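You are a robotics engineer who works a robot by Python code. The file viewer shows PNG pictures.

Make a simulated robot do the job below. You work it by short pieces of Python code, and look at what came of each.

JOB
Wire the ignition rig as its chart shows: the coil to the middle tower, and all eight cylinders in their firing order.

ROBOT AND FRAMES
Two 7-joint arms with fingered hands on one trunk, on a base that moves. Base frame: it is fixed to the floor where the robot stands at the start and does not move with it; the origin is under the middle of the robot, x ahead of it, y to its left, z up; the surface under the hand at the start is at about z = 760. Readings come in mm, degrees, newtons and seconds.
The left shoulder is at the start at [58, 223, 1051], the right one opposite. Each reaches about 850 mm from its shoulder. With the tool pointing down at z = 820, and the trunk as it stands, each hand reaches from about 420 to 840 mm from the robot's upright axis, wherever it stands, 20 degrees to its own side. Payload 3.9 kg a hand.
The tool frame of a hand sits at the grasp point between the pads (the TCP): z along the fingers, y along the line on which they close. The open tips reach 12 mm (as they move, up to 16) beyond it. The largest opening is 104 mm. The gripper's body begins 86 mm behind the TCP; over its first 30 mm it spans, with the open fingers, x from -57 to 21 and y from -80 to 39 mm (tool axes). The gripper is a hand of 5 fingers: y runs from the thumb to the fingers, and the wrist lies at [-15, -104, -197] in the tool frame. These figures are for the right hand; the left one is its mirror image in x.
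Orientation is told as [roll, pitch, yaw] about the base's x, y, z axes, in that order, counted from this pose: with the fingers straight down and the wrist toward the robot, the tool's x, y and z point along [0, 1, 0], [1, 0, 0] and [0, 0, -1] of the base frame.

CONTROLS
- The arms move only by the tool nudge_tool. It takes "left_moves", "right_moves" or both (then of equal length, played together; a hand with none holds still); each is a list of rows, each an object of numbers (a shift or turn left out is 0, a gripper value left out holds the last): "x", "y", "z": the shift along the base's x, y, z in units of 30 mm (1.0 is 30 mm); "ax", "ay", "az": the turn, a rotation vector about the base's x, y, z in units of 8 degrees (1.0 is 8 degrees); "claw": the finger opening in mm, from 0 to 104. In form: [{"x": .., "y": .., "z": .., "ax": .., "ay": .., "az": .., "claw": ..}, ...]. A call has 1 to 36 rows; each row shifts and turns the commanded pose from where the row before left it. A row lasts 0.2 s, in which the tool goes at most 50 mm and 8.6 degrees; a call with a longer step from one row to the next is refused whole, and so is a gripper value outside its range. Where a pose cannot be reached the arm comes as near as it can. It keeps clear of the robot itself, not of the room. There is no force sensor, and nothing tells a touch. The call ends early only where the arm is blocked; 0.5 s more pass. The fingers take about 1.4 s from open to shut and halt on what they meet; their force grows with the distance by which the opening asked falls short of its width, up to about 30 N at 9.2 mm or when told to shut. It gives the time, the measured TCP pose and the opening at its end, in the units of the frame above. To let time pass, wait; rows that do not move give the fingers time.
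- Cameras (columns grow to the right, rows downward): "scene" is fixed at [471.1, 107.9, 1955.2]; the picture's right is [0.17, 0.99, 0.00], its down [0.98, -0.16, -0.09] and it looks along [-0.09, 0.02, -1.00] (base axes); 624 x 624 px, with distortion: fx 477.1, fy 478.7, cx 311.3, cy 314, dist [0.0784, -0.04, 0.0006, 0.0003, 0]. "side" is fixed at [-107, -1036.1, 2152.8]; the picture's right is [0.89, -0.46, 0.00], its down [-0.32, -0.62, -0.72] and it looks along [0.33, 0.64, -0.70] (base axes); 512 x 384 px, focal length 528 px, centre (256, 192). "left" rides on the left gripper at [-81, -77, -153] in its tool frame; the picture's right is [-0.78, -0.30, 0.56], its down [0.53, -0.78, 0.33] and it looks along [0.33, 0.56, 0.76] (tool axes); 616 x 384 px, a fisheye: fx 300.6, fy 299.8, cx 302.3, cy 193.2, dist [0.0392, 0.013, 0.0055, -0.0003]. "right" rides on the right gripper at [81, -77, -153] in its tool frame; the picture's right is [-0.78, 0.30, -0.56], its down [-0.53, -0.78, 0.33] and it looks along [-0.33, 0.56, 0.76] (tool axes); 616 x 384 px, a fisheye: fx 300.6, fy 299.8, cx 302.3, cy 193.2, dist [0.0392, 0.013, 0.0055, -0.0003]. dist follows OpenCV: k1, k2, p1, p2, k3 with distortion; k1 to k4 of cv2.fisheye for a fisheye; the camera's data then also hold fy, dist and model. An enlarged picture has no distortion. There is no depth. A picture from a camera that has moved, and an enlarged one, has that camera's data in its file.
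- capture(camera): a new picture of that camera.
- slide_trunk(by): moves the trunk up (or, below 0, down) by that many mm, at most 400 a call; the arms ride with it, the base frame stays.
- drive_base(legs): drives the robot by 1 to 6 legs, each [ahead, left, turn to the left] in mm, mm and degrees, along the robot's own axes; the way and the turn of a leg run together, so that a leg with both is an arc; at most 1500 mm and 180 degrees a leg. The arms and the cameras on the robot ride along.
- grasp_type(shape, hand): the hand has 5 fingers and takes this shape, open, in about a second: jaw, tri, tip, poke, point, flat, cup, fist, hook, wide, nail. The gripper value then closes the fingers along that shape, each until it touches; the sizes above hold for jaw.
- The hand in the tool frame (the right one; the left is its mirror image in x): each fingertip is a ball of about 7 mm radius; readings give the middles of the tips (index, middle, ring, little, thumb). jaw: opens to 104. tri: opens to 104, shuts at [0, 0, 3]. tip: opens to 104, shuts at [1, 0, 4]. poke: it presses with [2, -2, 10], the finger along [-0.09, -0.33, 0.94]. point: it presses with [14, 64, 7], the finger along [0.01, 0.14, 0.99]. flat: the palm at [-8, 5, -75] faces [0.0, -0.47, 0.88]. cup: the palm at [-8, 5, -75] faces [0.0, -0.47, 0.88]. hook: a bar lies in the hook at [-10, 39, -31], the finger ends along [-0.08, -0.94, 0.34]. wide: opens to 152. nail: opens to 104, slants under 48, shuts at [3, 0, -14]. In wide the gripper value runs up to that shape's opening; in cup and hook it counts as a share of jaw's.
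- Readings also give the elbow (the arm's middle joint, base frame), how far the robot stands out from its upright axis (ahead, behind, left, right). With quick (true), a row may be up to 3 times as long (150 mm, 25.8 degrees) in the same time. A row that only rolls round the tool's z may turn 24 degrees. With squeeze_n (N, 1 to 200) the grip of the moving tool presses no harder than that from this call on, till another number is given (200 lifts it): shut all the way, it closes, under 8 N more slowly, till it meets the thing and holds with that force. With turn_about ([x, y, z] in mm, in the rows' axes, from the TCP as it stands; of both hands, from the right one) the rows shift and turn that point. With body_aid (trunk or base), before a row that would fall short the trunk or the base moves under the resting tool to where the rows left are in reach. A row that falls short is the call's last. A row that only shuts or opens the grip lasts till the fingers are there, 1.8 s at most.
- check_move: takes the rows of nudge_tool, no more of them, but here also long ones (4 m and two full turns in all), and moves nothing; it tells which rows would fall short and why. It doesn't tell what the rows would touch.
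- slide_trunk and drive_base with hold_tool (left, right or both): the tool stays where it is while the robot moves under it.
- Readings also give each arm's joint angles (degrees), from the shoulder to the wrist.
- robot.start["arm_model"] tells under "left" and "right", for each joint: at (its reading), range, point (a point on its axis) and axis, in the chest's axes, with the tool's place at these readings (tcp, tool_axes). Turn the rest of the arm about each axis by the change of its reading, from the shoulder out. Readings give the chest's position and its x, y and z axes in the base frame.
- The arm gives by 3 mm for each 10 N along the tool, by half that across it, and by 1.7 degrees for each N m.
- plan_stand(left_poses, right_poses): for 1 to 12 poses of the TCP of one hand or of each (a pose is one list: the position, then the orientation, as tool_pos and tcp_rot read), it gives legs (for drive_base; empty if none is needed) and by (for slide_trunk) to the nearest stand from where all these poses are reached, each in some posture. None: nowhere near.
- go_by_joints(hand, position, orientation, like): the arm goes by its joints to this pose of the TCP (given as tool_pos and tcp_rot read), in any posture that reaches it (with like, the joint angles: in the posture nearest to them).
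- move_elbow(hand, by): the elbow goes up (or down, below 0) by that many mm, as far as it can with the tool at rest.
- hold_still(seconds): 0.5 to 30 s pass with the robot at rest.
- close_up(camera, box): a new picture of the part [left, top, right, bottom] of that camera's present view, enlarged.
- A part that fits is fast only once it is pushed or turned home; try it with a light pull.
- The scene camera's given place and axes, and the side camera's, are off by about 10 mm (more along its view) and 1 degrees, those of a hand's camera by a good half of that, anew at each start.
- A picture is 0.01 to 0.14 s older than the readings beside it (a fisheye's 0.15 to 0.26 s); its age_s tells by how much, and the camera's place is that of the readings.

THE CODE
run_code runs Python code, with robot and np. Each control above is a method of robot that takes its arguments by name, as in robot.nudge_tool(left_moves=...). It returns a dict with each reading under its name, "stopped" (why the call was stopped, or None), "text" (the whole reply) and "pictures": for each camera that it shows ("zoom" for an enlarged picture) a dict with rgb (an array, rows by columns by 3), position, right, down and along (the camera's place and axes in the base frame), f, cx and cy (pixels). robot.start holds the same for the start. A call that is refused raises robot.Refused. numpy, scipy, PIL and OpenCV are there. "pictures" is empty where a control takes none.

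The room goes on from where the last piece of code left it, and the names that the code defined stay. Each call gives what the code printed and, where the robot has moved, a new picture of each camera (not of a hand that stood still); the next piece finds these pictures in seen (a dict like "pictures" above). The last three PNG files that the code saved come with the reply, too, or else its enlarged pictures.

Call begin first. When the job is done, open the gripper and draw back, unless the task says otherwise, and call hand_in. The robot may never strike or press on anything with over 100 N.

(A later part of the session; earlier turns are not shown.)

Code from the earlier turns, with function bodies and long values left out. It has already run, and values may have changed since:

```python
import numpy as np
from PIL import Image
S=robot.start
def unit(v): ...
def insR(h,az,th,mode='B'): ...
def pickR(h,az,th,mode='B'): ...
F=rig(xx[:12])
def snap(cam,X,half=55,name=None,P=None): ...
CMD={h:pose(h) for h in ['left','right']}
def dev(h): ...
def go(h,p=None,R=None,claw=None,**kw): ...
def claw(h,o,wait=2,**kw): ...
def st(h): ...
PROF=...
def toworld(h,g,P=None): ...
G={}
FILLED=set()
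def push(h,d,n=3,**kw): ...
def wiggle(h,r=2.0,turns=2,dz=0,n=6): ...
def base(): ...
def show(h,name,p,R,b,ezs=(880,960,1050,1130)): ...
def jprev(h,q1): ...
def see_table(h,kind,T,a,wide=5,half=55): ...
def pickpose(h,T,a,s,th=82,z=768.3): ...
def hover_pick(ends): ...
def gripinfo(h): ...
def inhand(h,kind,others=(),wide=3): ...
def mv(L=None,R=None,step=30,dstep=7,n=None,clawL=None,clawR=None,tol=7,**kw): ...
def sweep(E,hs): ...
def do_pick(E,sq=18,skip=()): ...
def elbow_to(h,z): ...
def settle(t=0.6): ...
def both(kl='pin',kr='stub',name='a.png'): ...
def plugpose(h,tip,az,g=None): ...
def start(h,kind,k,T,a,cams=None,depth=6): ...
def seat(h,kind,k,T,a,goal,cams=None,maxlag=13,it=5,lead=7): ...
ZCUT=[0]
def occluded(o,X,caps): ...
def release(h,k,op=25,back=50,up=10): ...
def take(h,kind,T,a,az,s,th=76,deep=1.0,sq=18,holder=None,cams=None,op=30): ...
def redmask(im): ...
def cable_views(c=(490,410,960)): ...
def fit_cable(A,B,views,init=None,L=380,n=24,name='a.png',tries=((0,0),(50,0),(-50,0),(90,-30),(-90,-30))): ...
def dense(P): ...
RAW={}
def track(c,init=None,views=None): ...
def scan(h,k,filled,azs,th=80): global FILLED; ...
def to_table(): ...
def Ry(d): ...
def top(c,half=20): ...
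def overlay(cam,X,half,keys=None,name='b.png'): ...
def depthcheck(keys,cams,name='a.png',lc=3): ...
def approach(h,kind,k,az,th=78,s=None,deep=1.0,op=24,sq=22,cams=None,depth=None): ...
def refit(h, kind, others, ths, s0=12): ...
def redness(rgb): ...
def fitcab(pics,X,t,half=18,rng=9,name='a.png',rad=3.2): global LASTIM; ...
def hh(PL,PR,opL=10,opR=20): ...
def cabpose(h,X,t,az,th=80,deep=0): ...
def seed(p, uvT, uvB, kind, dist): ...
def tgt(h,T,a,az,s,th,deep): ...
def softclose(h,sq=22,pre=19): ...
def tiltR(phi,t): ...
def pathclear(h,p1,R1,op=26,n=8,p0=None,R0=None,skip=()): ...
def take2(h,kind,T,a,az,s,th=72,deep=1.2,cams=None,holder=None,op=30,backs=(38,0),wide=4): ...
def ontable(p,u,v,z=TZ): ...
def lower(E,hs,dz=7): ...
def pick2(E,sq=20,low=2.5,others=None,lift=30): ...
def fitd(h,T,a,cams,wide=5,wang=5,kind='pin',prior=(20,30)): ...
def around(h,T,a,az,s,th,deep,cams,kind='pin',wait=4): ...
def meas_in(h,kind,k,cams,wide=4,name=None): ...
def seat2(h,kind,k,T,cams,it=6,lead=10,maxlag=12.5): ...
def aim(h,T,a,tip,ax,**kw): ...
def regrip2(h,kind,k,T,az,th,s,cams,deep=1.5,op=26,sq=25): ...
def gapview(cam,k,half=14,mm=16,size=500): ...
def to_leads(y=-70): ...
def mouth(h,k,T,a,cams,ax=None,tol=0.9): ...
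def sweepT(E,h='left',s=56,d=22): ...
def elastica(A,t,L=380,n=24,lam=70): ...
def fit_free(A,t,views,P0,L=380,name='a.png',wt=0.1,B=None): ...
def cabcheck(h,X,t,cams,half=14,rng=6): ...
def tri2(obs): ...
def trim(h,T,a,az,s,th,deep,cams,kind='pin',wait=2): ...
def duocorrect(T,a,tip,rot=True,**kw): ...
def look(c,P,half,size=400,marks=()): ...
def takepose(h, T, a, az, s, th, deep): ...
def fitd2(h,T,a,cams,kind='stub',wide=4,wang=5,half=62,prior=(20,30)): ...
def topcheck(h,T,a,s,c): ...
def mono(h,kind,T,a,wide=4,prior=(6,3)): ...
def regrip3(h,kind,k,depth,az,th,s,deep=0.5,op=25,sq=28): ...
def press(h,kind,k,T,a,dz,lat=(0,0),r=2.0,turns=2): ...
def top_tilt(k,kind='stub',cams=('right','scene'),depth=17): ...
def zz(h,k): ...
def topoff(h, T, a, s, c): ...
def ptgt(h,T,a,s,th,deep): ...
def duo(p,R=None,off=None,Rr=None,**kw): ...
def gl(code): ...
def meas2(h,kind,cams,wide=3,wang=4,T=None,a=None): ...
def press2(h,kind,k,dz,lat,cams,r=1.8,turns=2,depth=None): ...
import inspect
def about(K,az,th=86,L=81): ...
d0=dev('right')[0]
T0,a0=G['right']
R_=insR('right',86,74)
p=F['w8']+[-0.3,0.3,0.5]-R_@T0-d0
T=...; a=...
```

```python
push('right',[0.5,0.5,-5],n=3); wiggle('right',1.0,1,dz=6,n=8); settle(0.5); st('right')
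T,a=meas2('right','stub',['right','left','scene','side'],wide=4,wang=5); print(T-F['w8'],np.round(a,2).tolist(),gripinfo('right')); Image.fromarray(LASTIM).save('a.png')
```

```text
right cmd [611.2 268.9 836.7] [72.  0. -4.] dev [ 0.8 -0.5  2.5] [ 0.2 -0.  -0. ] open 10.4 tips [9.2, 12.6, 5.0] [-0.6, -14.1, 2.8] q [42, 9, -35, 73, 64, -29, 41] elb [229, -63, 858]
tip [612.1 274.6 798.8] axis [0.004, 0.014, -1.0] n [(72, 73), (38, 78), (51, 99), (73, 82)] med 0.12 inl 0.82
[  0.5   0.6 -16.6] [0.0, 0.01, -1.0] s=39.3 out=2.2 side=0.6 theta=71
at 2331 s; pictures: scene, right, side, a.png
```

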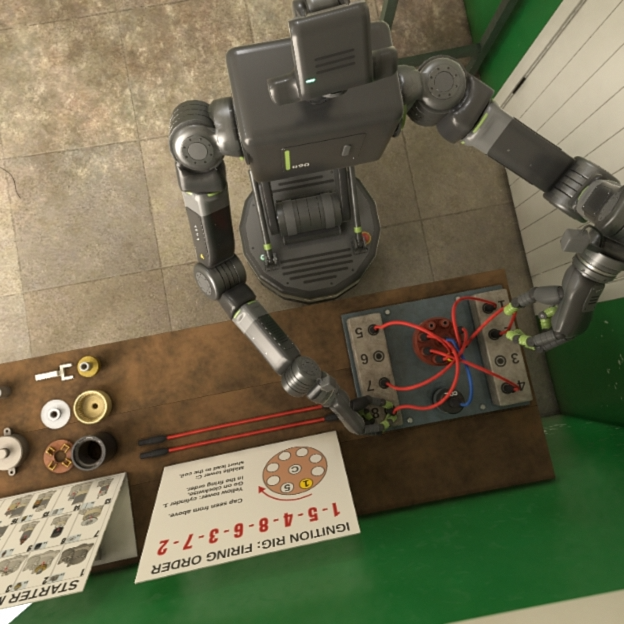

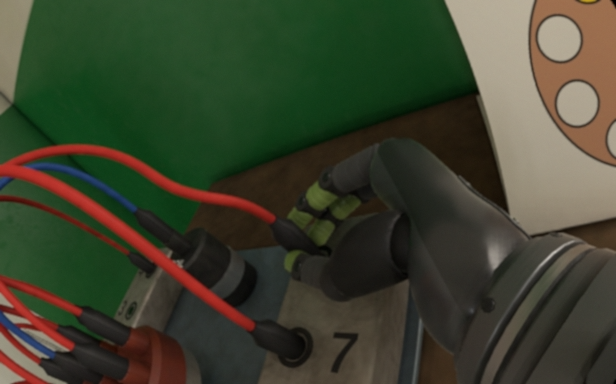

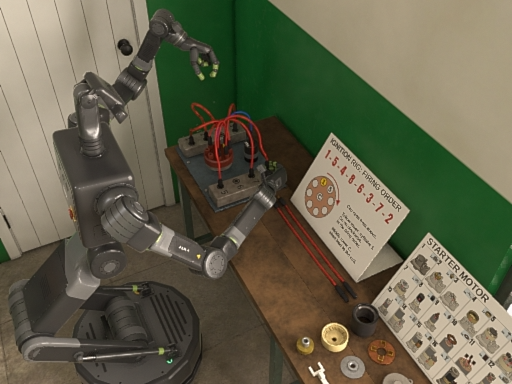

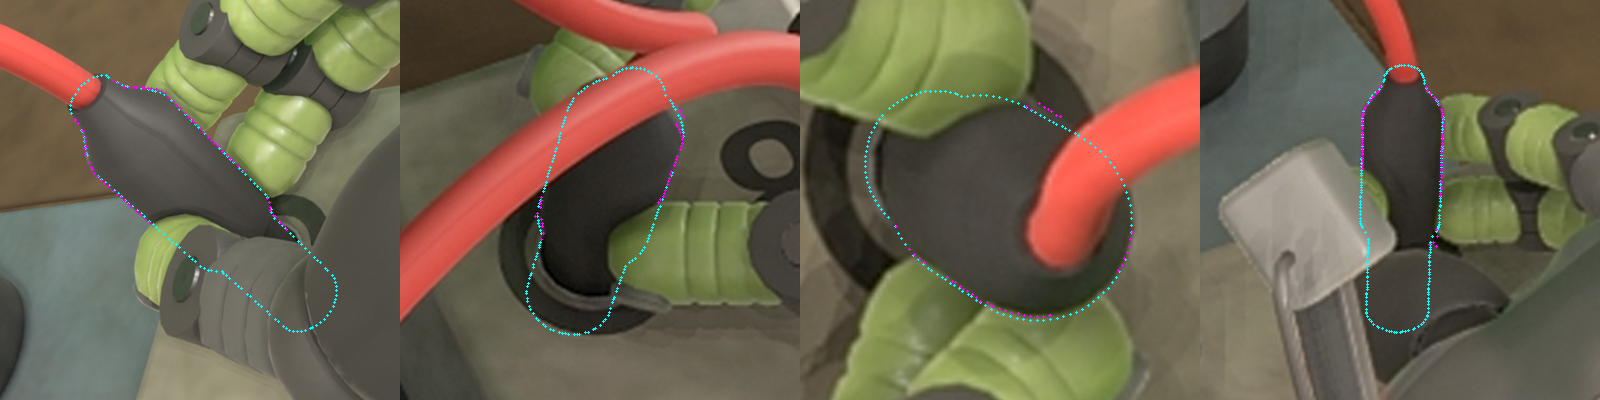

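```python
T,a=regrip3('right','stub','w8',16.6,88,66,48,deep=0.5,op=24,sq=27); st('right')
```

```text
right opening 24.3 [9.2, 19.1, 4.4] [-0.3, -20.5, 2.5]
  open: s=47.2 out=-1.0 side=-2.9 theta=65 plug [  0.7  -0.6 -15.7] [0.04, 0.02, -1.0] need [-2.9 -0.5  0.4] dev [ 1.6 -1.  -0.6]
  open: s=47.6 out=-1.1 side=-1.0 theta=65 plug [  1.4  -0.2 -14.1] [0.04, 0.02, -1.0] need [-1.  -0.7  0.1] dev [ 2.9 -0.1  1. ]
  open: s=48.1 out=-1.6 side=0.5 theta=65 plug [  0.3  -0.1 -14.4] [0.05, 0.03, -1.0] need [ 0.4 -1.2 -0.3] dev [1.2 0.9 1. ]
right opening 11.9 [8.1, 12.7, 3.9] [0.3, -13.0, 3.1]
right opening 10.7 [8.1, 12.7, 3.9] [0.1, -11.9, 2.8]
  shut: s=48.6 out=-1.9 side=0.5 theta=65 plug [  0.5  -0.3 -15. ] [0.03, 0.03, -1.0] dev (array([2.1, 1. , 0.9]), array([ 0.1, -0. , -0.1]))
right cmd [608.9 270.1 849.5] [66.  0. -2.] dev [2.1 1.  0.9] [ 0.1 -0.  -0.1] open 10.7 tips [8.1, 12.7, 3.9] [0.1, -11.9, 2.8] q [45, 10, -36, 75, 56, -36, 47] elb [238, -64, 871]
at 2340 s; pictures: scene, right, side, a.png
```

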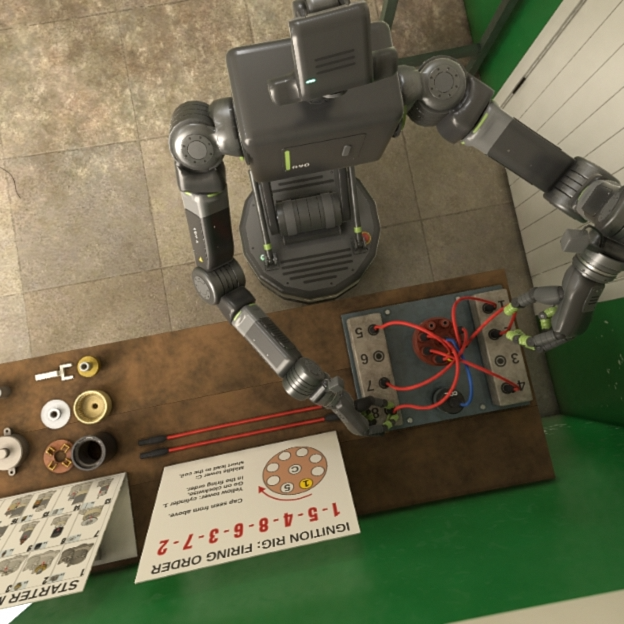

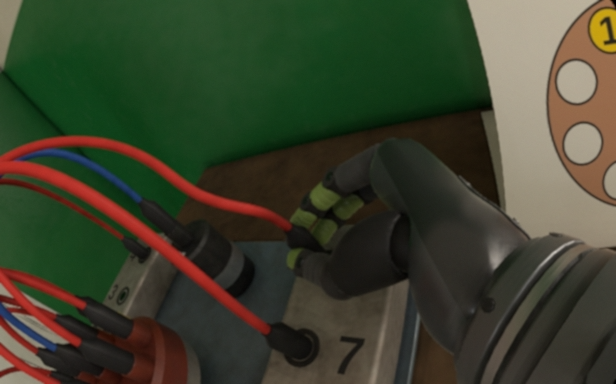

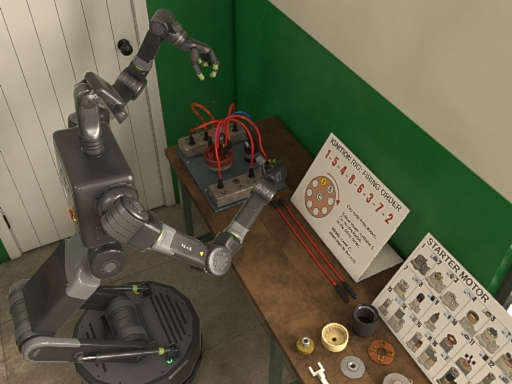

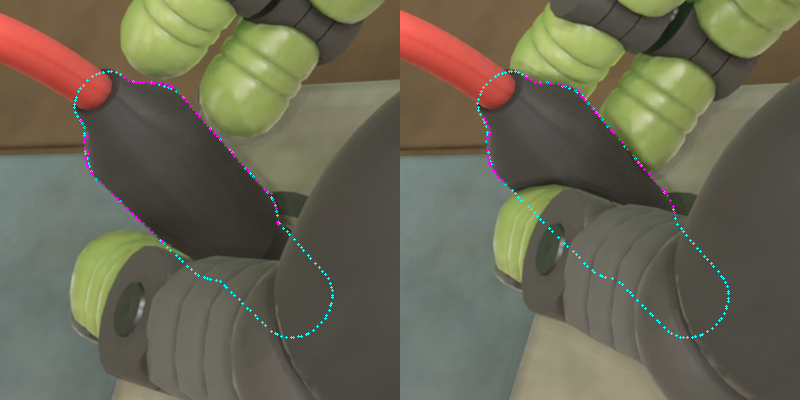

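```python
cams=['right','left','scene','side']
T,a=press2('right','stub','w8',12,(1.0,0.8),cams,r=2.0); im=LASTIM
Image.fromarray(im).save('a.png')
```

```text
tip [614.  273.3 795. ] axis [0.025, -0.012, -1.0] n [(22, 60), (38, 82), (26, 78), (36, 54)] med 0.13 inl 0.66
>>> depth 20.4 [ 2.4 -0.7] hand z 29.0 lag [1.8, -2.1, 6.9] s=48.0 out=1.8 side=1.9 theta=67 open 9.9
at 2345 s; pictures: scene, right, side, a.png
```

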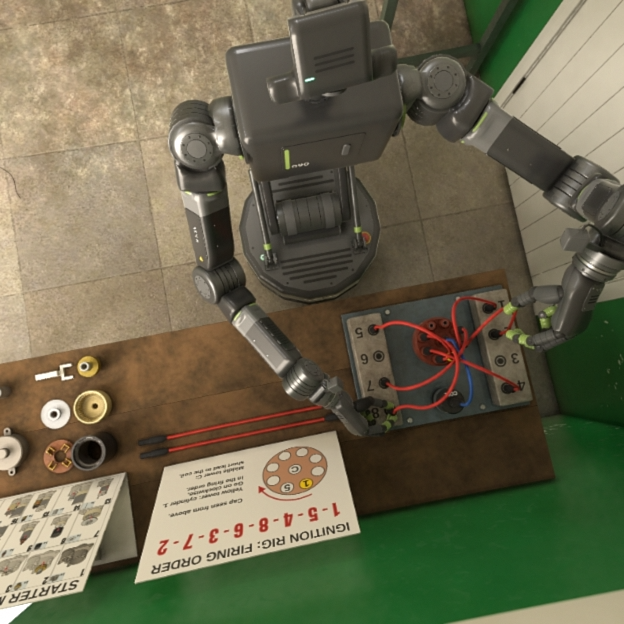

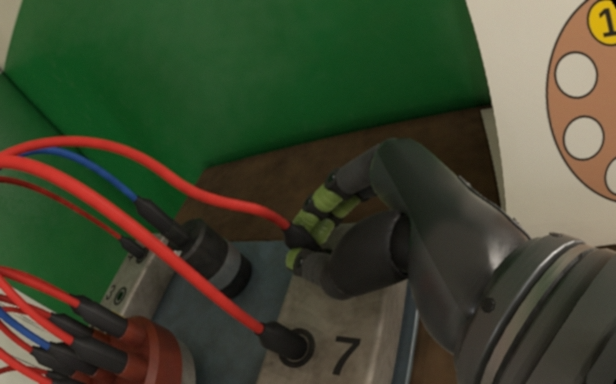

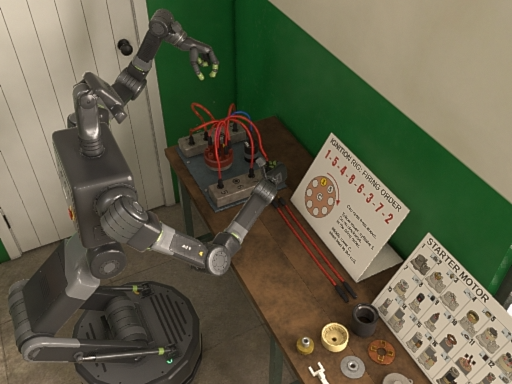

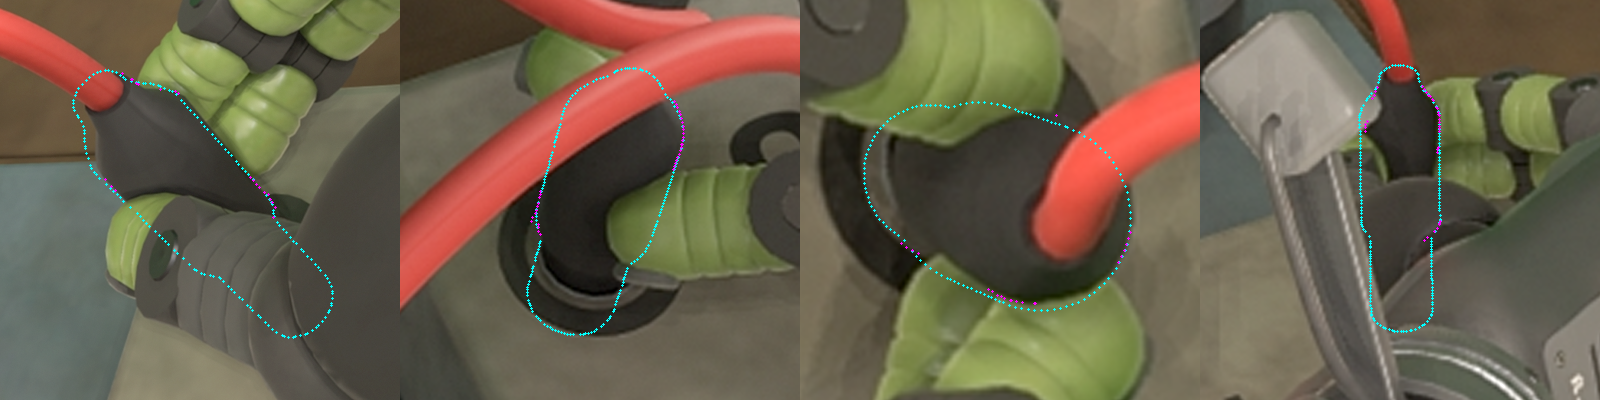

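```python
T,a=press2('right','stub','w8',7,(0,0.5),cams,r=2.6); im=LASTIM
Image.fromarray(im).save('a.png')
```

```text
tip [613.1 276.3 787.9] axis [0.029, 0.044, -0.999] n [(47, 52), (44, 70), (34, 87), (28, 47)] med 0.18 inl 0.61
>>> depth 27.5 [1.5 2.4] hand z 22.1 lag [1.4, -2.6, 7.0] s=48.4 out=2.1 side=1.2 theta=64 open 9.7
at 2350 s; pictures: scene, right, side, a.png
```

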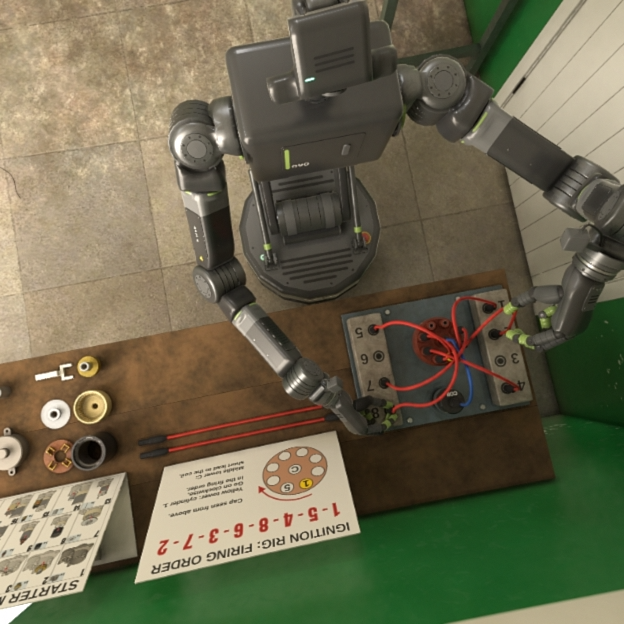

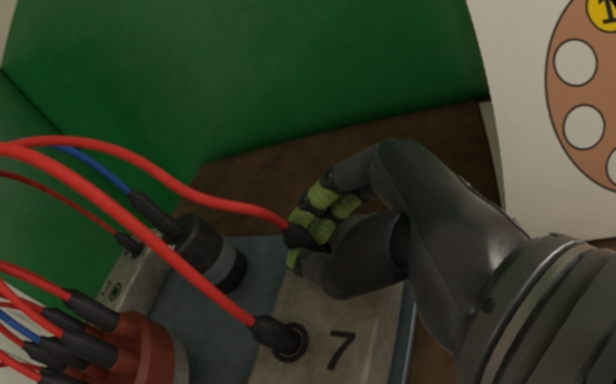

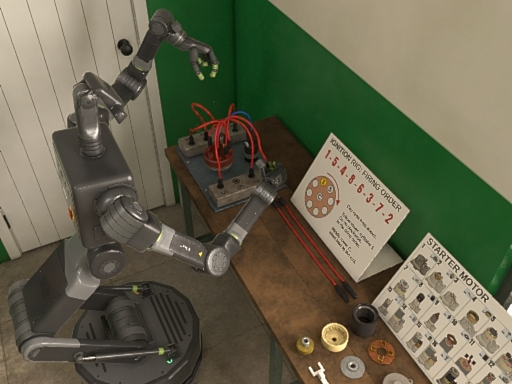

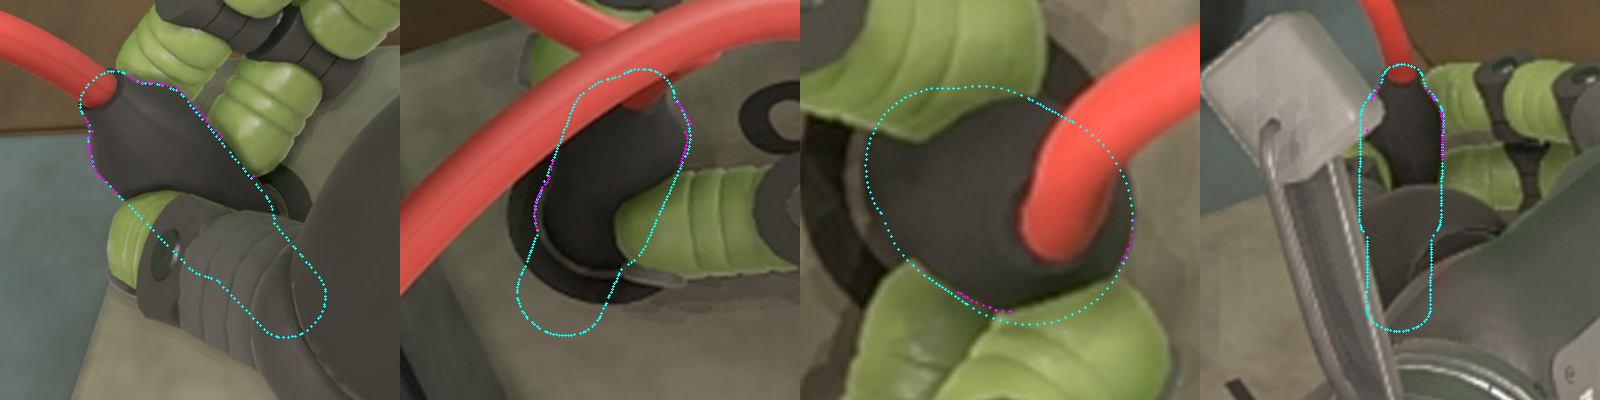

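```python
T,a=press2('right','stub','w8',5,(0,1.0),cams,r=2.2); im=LASTIM
Image.fromarray(im).save('a.png'); st('right')
```

```text
tip [613.9 276.2 787.1] axis [0.05, 0.042, -0.998] n [(52, 53), (41, 70), (42, 111), (26, 42)] med 0.13 inl 0.76
>>> depth 28.3 [2.3 2.3] hand z 21.4 lag [1.5, -1.7, 11.3] s=48.4 out=0.2 side=0.9 theta=64 open 10.7
right cmd [609.9 272.4 825.5] [66.  0. -2.] dev [ 1.5 -1.7 11.3] [ 0.5 -0.6 -0.2] open 10.7 tips [3.0, 12.6, 2.9] [-0.8, -12.9, 2.6] q [44, 9, -36, 72, 60, -33, 42] elb [237, -58, 867]
at 2355 s; pictures: scene, side, a.png
```

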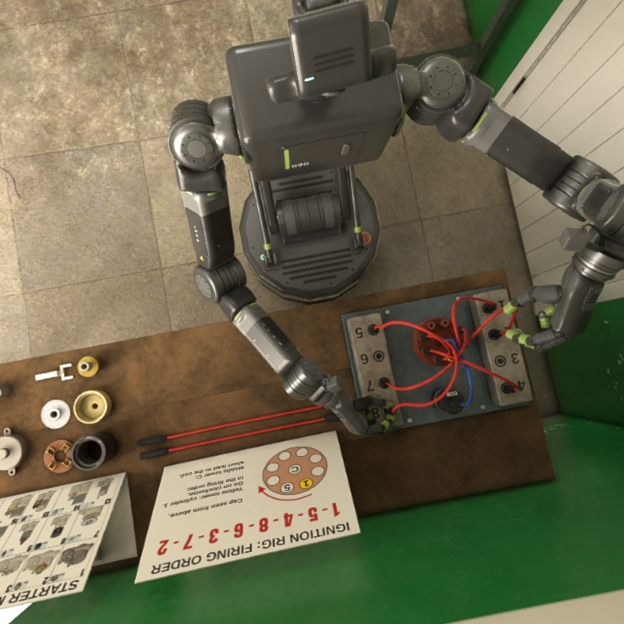

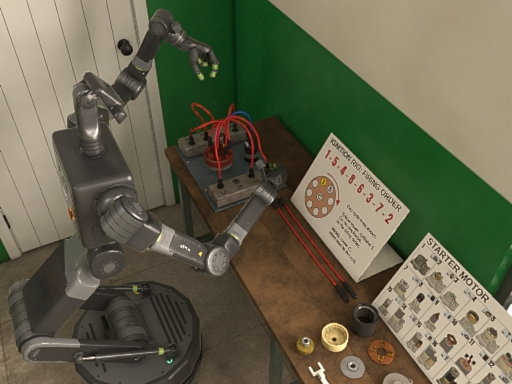

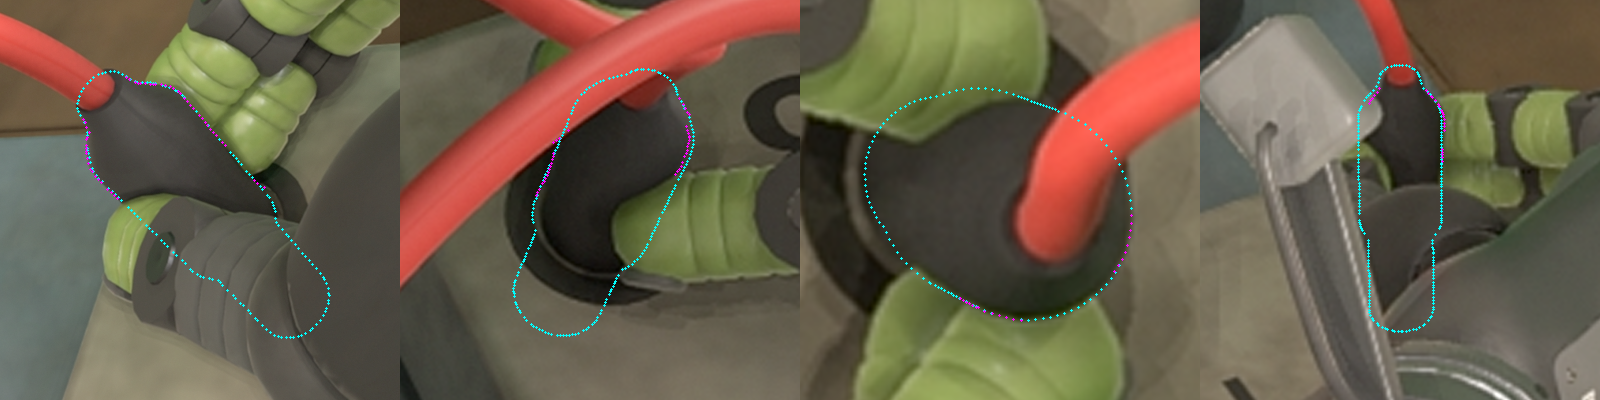

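```python
push('right',[0,0,10],n=3); release('right','w8',op=25,back=60,up=25); ZCUT[0]=0
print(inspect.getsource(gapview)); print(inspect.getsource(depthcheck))
p=[590,150,872]; R_=insR('right',90,88); print(pathclear('right',p,R_)); go('right',p,R_,tol=12,step=15); settle(0.5); st('right')
ims=[gapview('right',k) for k in ('w8','w7')]
print(type(ims[0]))
```

```text
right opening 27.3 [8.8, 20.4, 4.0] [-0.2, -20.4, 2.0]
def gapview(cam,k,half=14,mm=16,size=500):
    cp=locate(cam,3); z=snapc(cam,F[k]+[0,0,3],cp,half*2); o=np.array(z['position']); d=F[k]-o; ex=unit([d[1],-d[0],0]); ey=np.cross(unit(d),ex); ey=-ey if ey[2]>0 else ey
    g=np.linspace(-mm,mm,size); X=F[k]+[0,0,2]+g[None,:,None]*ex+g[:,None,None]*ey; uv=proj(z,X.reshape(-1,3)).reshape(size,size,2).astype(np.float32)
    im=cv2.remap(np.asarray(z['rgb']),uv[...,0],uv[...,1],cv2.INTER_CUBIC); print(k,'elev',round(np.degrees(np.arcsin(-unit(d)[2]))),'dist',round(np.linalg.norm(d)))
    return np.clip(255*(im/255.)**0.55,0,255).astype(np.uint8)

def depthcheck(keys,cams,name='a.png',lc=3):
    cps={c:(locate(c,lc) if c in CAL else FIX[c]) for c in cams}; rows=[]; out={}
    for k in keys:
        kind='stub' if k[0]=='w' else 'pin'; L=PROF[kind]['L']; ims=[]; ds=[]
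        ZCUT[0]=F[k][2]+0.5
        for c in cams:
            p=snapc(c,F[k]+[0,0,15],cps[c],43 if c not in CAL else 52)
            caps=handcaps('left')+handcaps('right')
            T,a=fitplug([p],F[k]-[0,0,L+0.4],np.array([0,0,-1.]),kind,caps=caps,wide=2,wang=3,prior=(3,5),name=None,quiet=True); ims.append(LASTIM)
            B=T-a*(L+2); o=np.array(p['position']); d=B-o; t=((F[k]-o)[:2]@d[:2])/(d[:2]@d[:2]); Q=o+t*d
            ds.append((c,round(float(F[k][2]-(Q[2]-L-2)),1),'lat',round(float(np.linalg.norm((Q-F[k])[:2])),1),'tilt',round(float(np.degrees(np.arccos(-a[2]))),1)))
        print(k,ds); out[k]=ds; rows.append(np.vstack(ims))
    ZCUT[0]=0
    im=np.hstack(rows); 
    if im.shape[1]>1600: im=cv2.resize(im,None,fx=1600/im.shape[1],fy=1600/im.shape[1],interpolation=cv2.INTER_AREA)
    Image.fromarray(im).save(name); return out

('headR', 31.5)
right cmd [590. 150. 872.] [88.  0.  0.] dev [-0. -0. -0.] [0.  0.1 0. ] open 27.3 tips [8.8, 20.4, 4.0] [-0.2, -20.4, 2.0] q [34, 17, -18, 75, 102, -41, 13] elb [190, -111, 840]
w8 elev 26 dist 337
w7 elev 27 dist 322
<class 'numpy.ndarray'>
at 2362 s; pictures: scene, right, side, 7227_zoom.png, 7230_zoom.png
```

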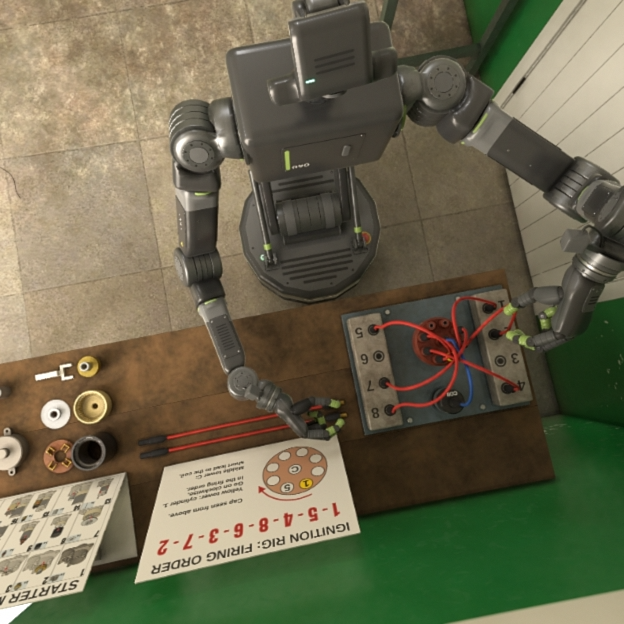

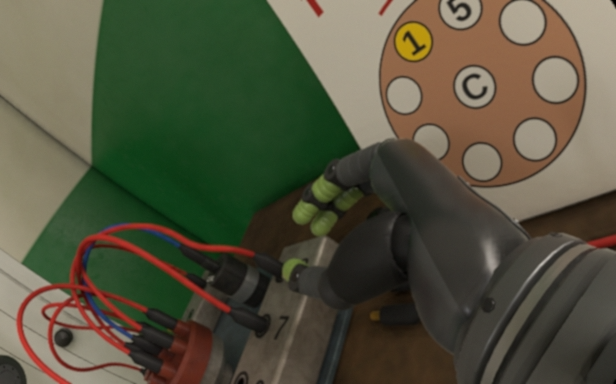

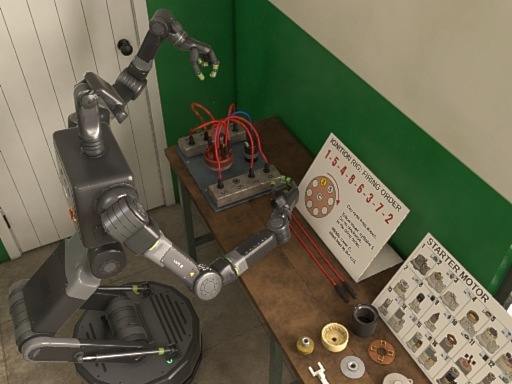

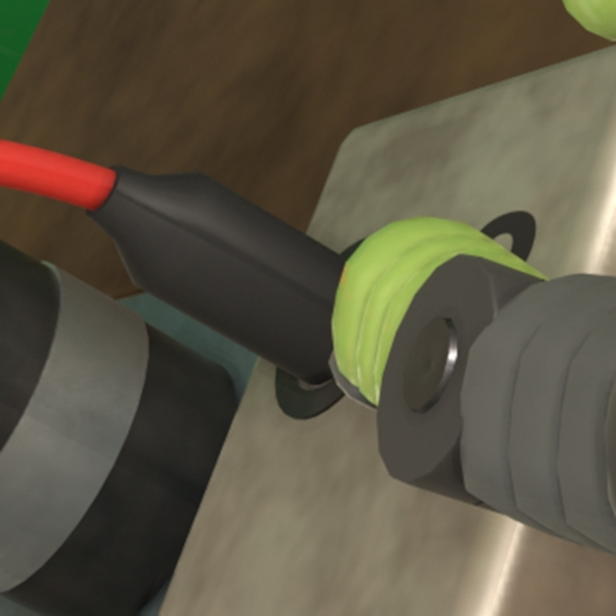

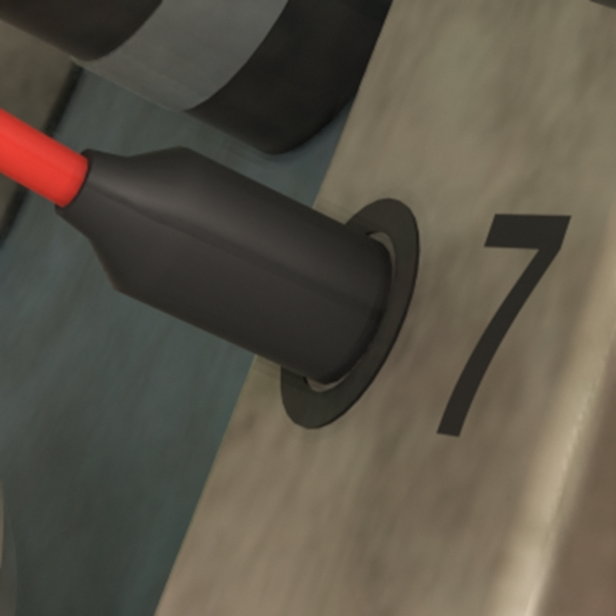

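```python
go('right',[612,150,872],insR('right',90,88),tol=12,step=15); settle(0.5)
Image.fromarray(np.hstack([gapview('right',k) for k in ('w8','w7','w5')])).save('b.png')
go('right',[520,120,930],insR('right',90,70),tol=12,step=20); settle(0.5)
V=cable_views()
for c in (5,7,1,4): track(c,RAW[c],V)
init=np.array([(459,375,910),(465,378,960),(478,388,1005),(505,398,1030),(545,390,1030),(580,360,1005),(600,320,965),(608,290,915),(611,274,856)],float)
from scipy.interpolate import interp1d
s_=np.r_[0,np.cumsum(np.linalg.norm(np.diff(init,axis=0),axis=1))]; print(s_[-1]); init=interp1d(s_,init,axis=0)(np.linspace(0,s_[-1],25))
track(8,init,V)
```

```text
w8 elev 26 dist 332
w7 elev 27 dist 321
w5 elev 26 dist 337
[[514, 398, 910], [511, 406, 960], [494, 385, 1003], [467, 360, 1033], [436, 326, 1025], [421, 300, 990], [419, 285, 946], [419, 272, 902], [420, 273, 856]] 111
[[459, 452, 910], [469, 443, 952], [490, 421, 989], [515, 390, 1012], [538, 349, 1015], [553, 309, 994], [556, 284, 953], [552, 276, 905], [548, 274, 856]] 62
[[514, 430, 910], [509, 412, 961], [479, 410, 1001], [433, 409, 1004], [401, 430, 979], [395, 464, 950], [404, 500, 925], [413, 534, 898], [419, 553, 856]] 200
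[[491, 375, 910], [497, 379, 951], [507, 389, 990], [525, 412, 1016], [549, 448, 1011], [573, 483, 997], [587, 508, 955], [597, 533, 905], [611, 554, 856]] 531
409.7679943996011
[[459, 375, 910], [465, 381, 956], [485, 390, 997], [525, 390, 1017], [566, 371, 1003], [591, 344, 973], [596, 314, 936], [596, 286, 899], [612, 274, 856]] 44
at 2365 s; pictures: scene, right, side, b.png, a.png
```

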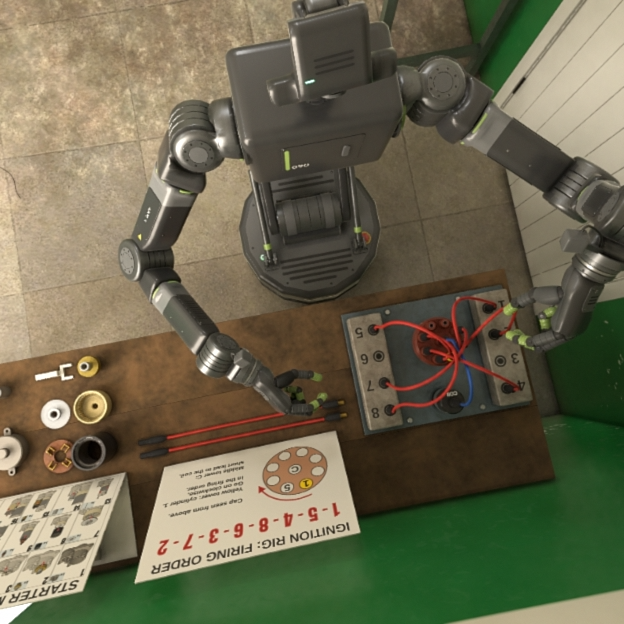

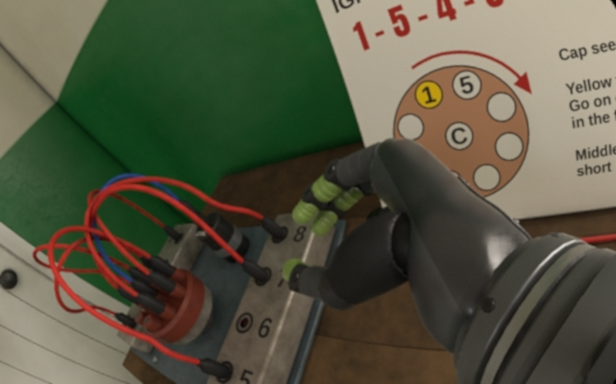

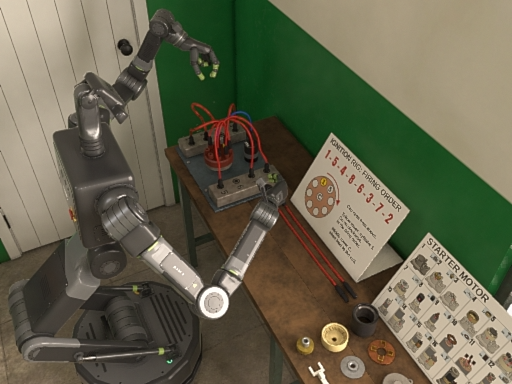

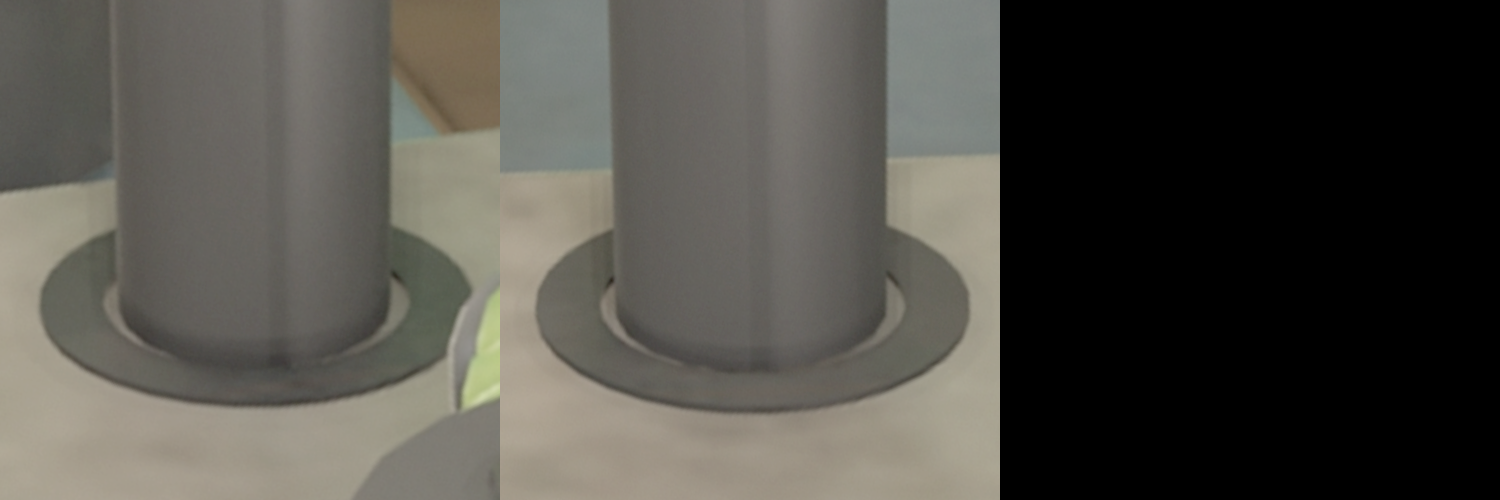

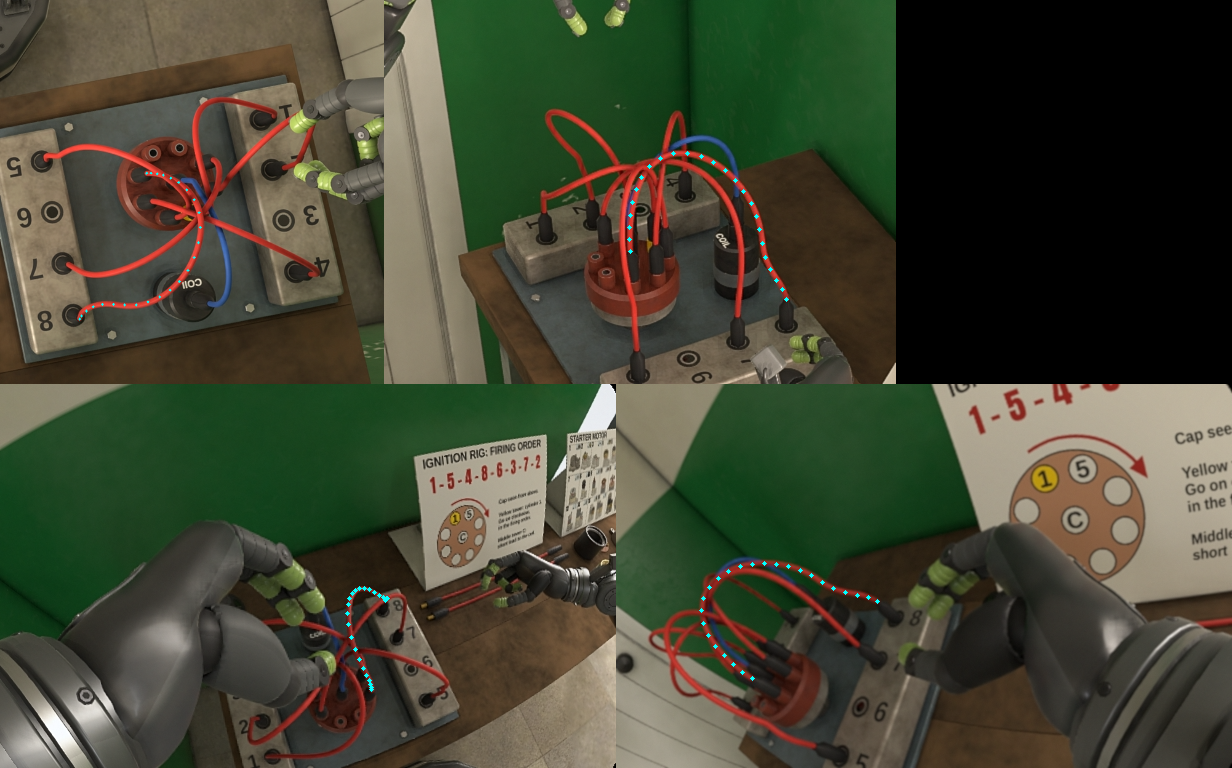

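```python
print(FILLED)
scan('left','t3',[],range(160,225,10),th=84)
scan('left','t6',['t3'],range(180,225,5),th=84)
scan('left','t6',[],range(160,215,10),th=84)
scan('left','t3',['t6'],range(140,190,5),th=84)
scan('right','t3',['t6'],range(135,185,5),th=84)
scan('right','t6',['t3'],range(180,225,5),th=84)
print(np.round(RAW[2]).astype(int).tolist())
print(PROF)
Image.fromarray(snap('scene',(480,430,950),60)['rgb']).save('a.png')
```

```text
{'C', 't5', 't7', 't8', 'w7', 't2', 'w5', 'w8', 't1', 'coil', 'w4', 't4', 'w1', 'w2'}
left t3 [] 160:t7 2/cab1 3 | 170:t7 4/cab1 7 | 180:t7 6/cab1 11 | 190:t7 9/cab7 15 | 200:t6 10/cab7 18 | 210:t6 10/cab7 21 | 220:t6 10/cab5 8
left t6 ['t3'] 180:t3 -4/cab8 14 | 185:t3 -2/cab8 13 | 190:t3 -1/cab8 12 | 195:t3 0/cab8 10 | 200:t3 1/cab8 10 | 205:t3 2/cab8 9 | 210:t8 2/cab8 8 | 215:t8 1/cab8 7 | 220:t8 0/cab5 2
left t6 [] 160:t3 2/cab8 18 | 170:t3 3/cab8 16 | 180:t3 3/cab8 14 | 190:t3 4/cab8 12 | 200:t8 4/cab8 10 | 210:t8 2/cab8 8
left t3 ['t6'] 140:t7 -2/cab1 -8 | 145:t7 -1/cab1 -6 | 150:t7 0/cab1 -2 | 155:t7 1/cab1 0 | 160:t7 2/cab1 3 | 165:t6 2/cab1 5 | 170:t6 1/cab1 7 | 175:t6 0/cab1 9 | 180:t6 -1/cab1 11 | 185:t6 -3/cab1 14
right t3 ['t6'] 135:t7 -1/cab1 -15 | 140:t7 -0/cab1 -16 | 145:t7 1/cab1 -10 | 150:t7 2/cab1 -8 | 155:t6 2/cab1 -5 | 160:t6 1/cab1 -1 | 165:t6 0/cab1 1 | 170:t6 -1/cab1 4 | 175:t6 -2/cab1 7 | 180:t6 -4/cab1 10
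right t6 ['t3'] 180:t3 -1/cab8 12 | 185:t3 -0/cab8 11 | 190:t3 1/cab8 10 | 195:t3 2/cab8 9 | 200:t8 2/cab8 8 | 205:t8 1/cab8 7 | 210:t8 0/cab8 6 | 215:t8 -1/cab8 5 | 220:t8 -2/cab8 4
[[491, 452, 910], [485, 458, 926], [474, 464, 940], [465, 468, 956], [462, 468, 972], [465, 464, 989], [464, 461, 1005], [457, 463, 1019], [449, 470, 1029], [441, 482, 1034], [435, 496, 1033], [431, 509, 1028], [429, 522, 1020], [430, 532, 1009], [432, 540, 997], [436, 544, 983], [442, 547, 970], [450, 548, 956], [457, 549, 944], [465, 551, 931], [470, 552, 917], [475, 554, 902], [479, 555, 887], [482, 555, 872], [483, 554, 856]]
{'pin': {'tip': [(0, 3.2), (0.8, 4.0), (15, 4.0)], 'boot': [(15, 8.6), (45, 8.6), (47.5, 7.6), (50.5, 5.7), (53, 4.7), (56, 4.2)], 'L': 15}, 'stub': {'tip': [(0, 5.6), (1.2, 6.75), (28, 6.75)], 'boot': [(28, 8.6), (58, 8.6), (60.5, 7.6), (63.5, 5.7), (66, 4.7), (69, 4.2)], 'L': 28}}
at 2365 s; pictures: a.png
```

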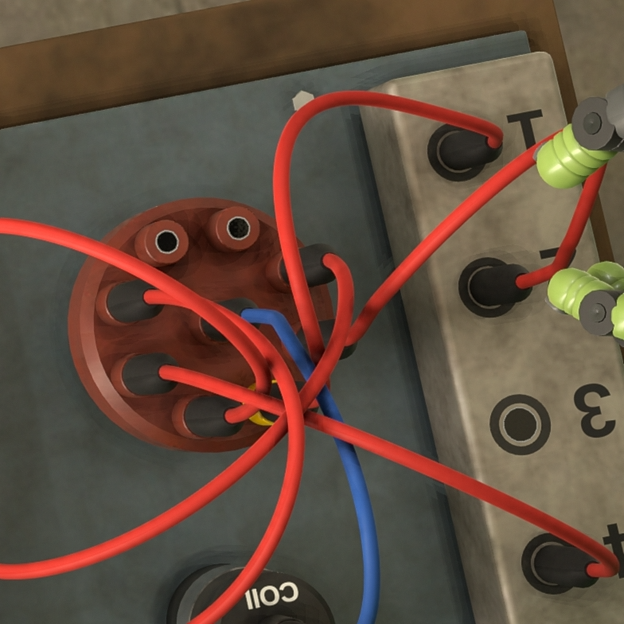

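```python
to_leads()
st('left'); st('right'); print(S['chest position'])
show('left','pick',(577,143,770),pickR('left',90,86),base(),ezs=(950,1020,1080))
p=[470,143,940]; R_=pickR('left',90,82); print(pathclear('left',p,R_))
z=snap('scene',(590,-80,765),110); Image.fromarray(z['rgb']).save('a.png')
```

```text
base [-20.7 -73.2  -0. ]
left cmd [ 432.2  127.1 1148.1] [-49.7  -0.1  -0.3] dev [-0. -0. -0.] [-0. -0. -0.] open 24.2 tips [-9.1, 19.0, 4.0] [0.0, -19.8, 3.0] q [64, 54, -12, 116, 90, -84, 66] elb [198, 415, 1022]
right cmd [ 431.5 -262.7 1031.2] [45.1  0.2  0.2] dev [-0. -0. -0.] [-0. -0. -0.] open 27.3 tips [8.8, 20.4, 4.0] [-0.2, -20.4, 2.0] q [45, 63, -17, 124, 83, -67, 62] elb [132, -584, 1001]
[-18.4, -72.6, 1111.2]
left pick [58, 37, -59, 90, 32, -71, 45] e0 m44 el[239, 336, 950] | [75, 42, -85, 90, 41, -62, 58] e0 m53 el[261, 355, 1020] | [91, 40, -109, 90, 47, -53, 69] e0 m38 el[279, 349, 1080]
('cab5', 119.8)
at 2372 s; pictures: scene, right, left, side, a.png
```

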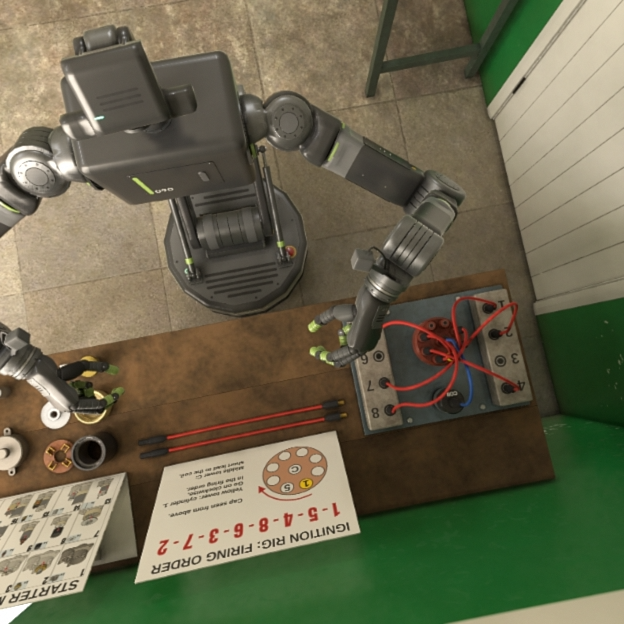

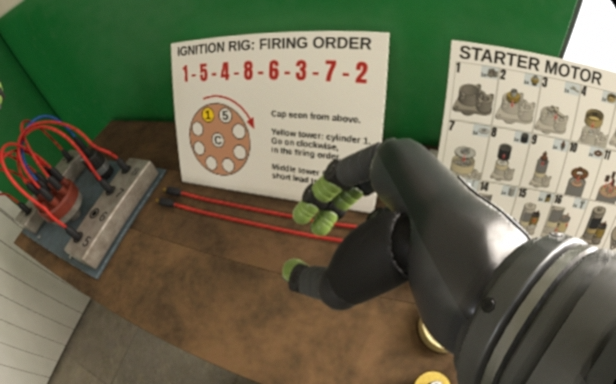

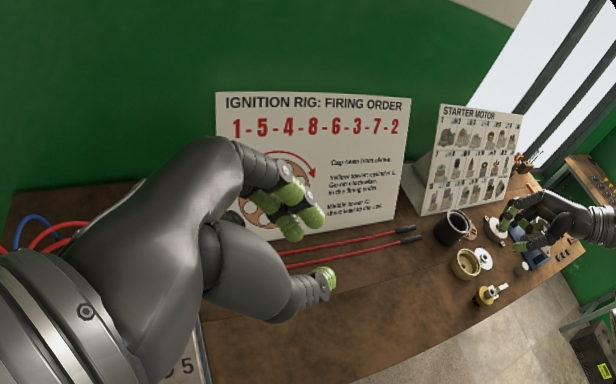

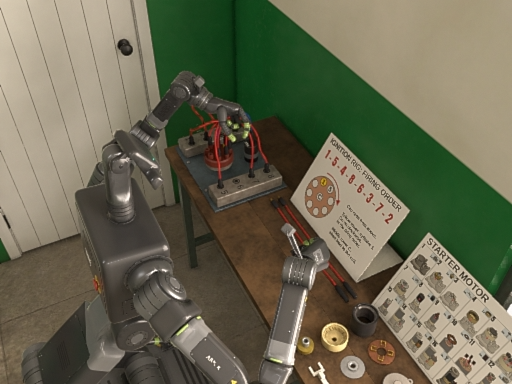

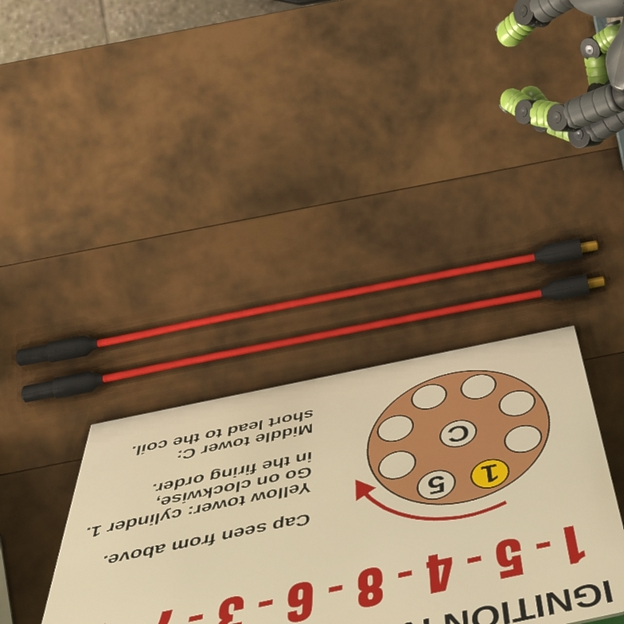

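```python
go('left',[470,143,940],pickR('left',90,82),tol=12); st('left')
E=hover_pick({'left':('pin',np.array([577.,173,769]),np.array([0,1.,0]),33)})
print(E)
```

```text
left cmd [470. 143. 940.] [ 8.  0. -0.] dev [-2.2  1.2  0.9] [ 0.  -0.1  0.2] open 24.2 tips [-9.1, 19.0, 4.0] [0.0, -19.8, 3.0] q [69, 46, -51, 122, 45, -103, 52] elb [236, 377, 1012]
left plug [576.5 170.  768.6] [0.045, 0.99, -0.137] -> on table [576.3 169.8 769. ] [-0.006, 1.0, 0.0]
left cmd [577.5 139.5 831.9] [ 8.  0. -0.] dev [-1.9 -1.9 -1.3] [-0.2 -0.   0.1] open 25.5 tips [-9.4, 20.2, 4.3] [0.0, -21.5, 2.9] q [64, 37, -58, 95, 34, -82, 44] elb [256, 333, 974]
{'left': ('pin', array([576.3, 169.8, 769. ]), array([-0.,  1.,  0.]), 33)}
at 2377 s; pictures: scene, left, side, a.png
```

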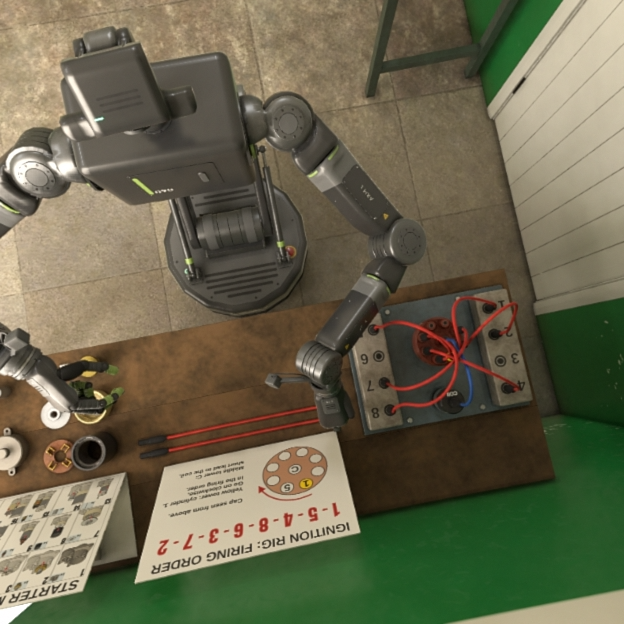

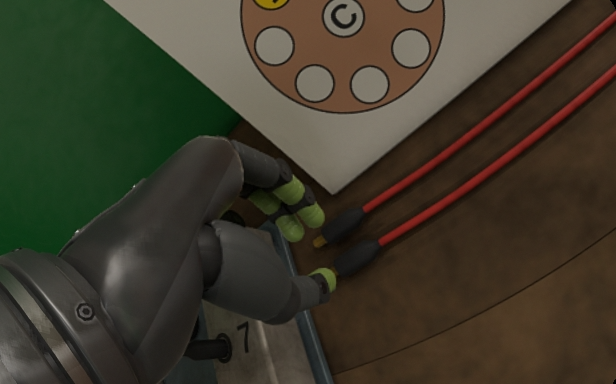

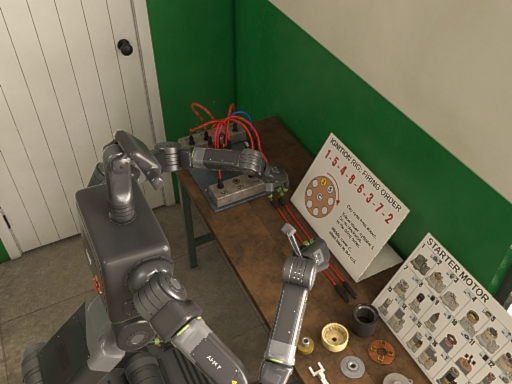

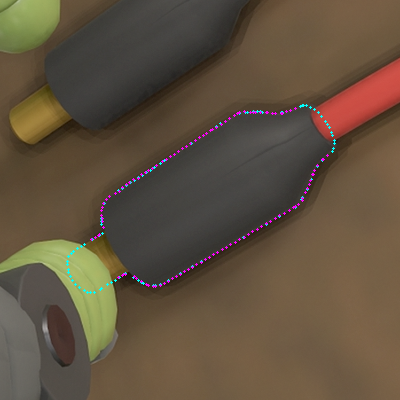

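```python
elbow_to('left',1020)
sweep(E,['left']); print(E)
```

```text
left elbow [264.9, 350.1, 1024.7] [ 76.  41. -76.  95.  41. -75.  53.]
left plug [556.8 171.9 769.7] [-0.002, 0.997, -0.081] -> on table [557.1 172.6 769. ] [-0.047, 0.999, 0.0]
left cmd [551.8 136.6 779.2] [8.  0.  0.3] dev [-1.   0.1  3.2] [ 0.  -0.3  0.4] open 25.4 tips [-9.6, 20.3, 4.1] [0.0, -21.5, 2.9] q [71, 43, -79, 98, 35, -72, 59] elb [250, 356, 1003]
{'left': ('pin', array([557.1, 172.6, 769. ]), array([-0.,  1.,  0.]), 33)}
at 2382 s; pictures: scene, left, side, b.png
```

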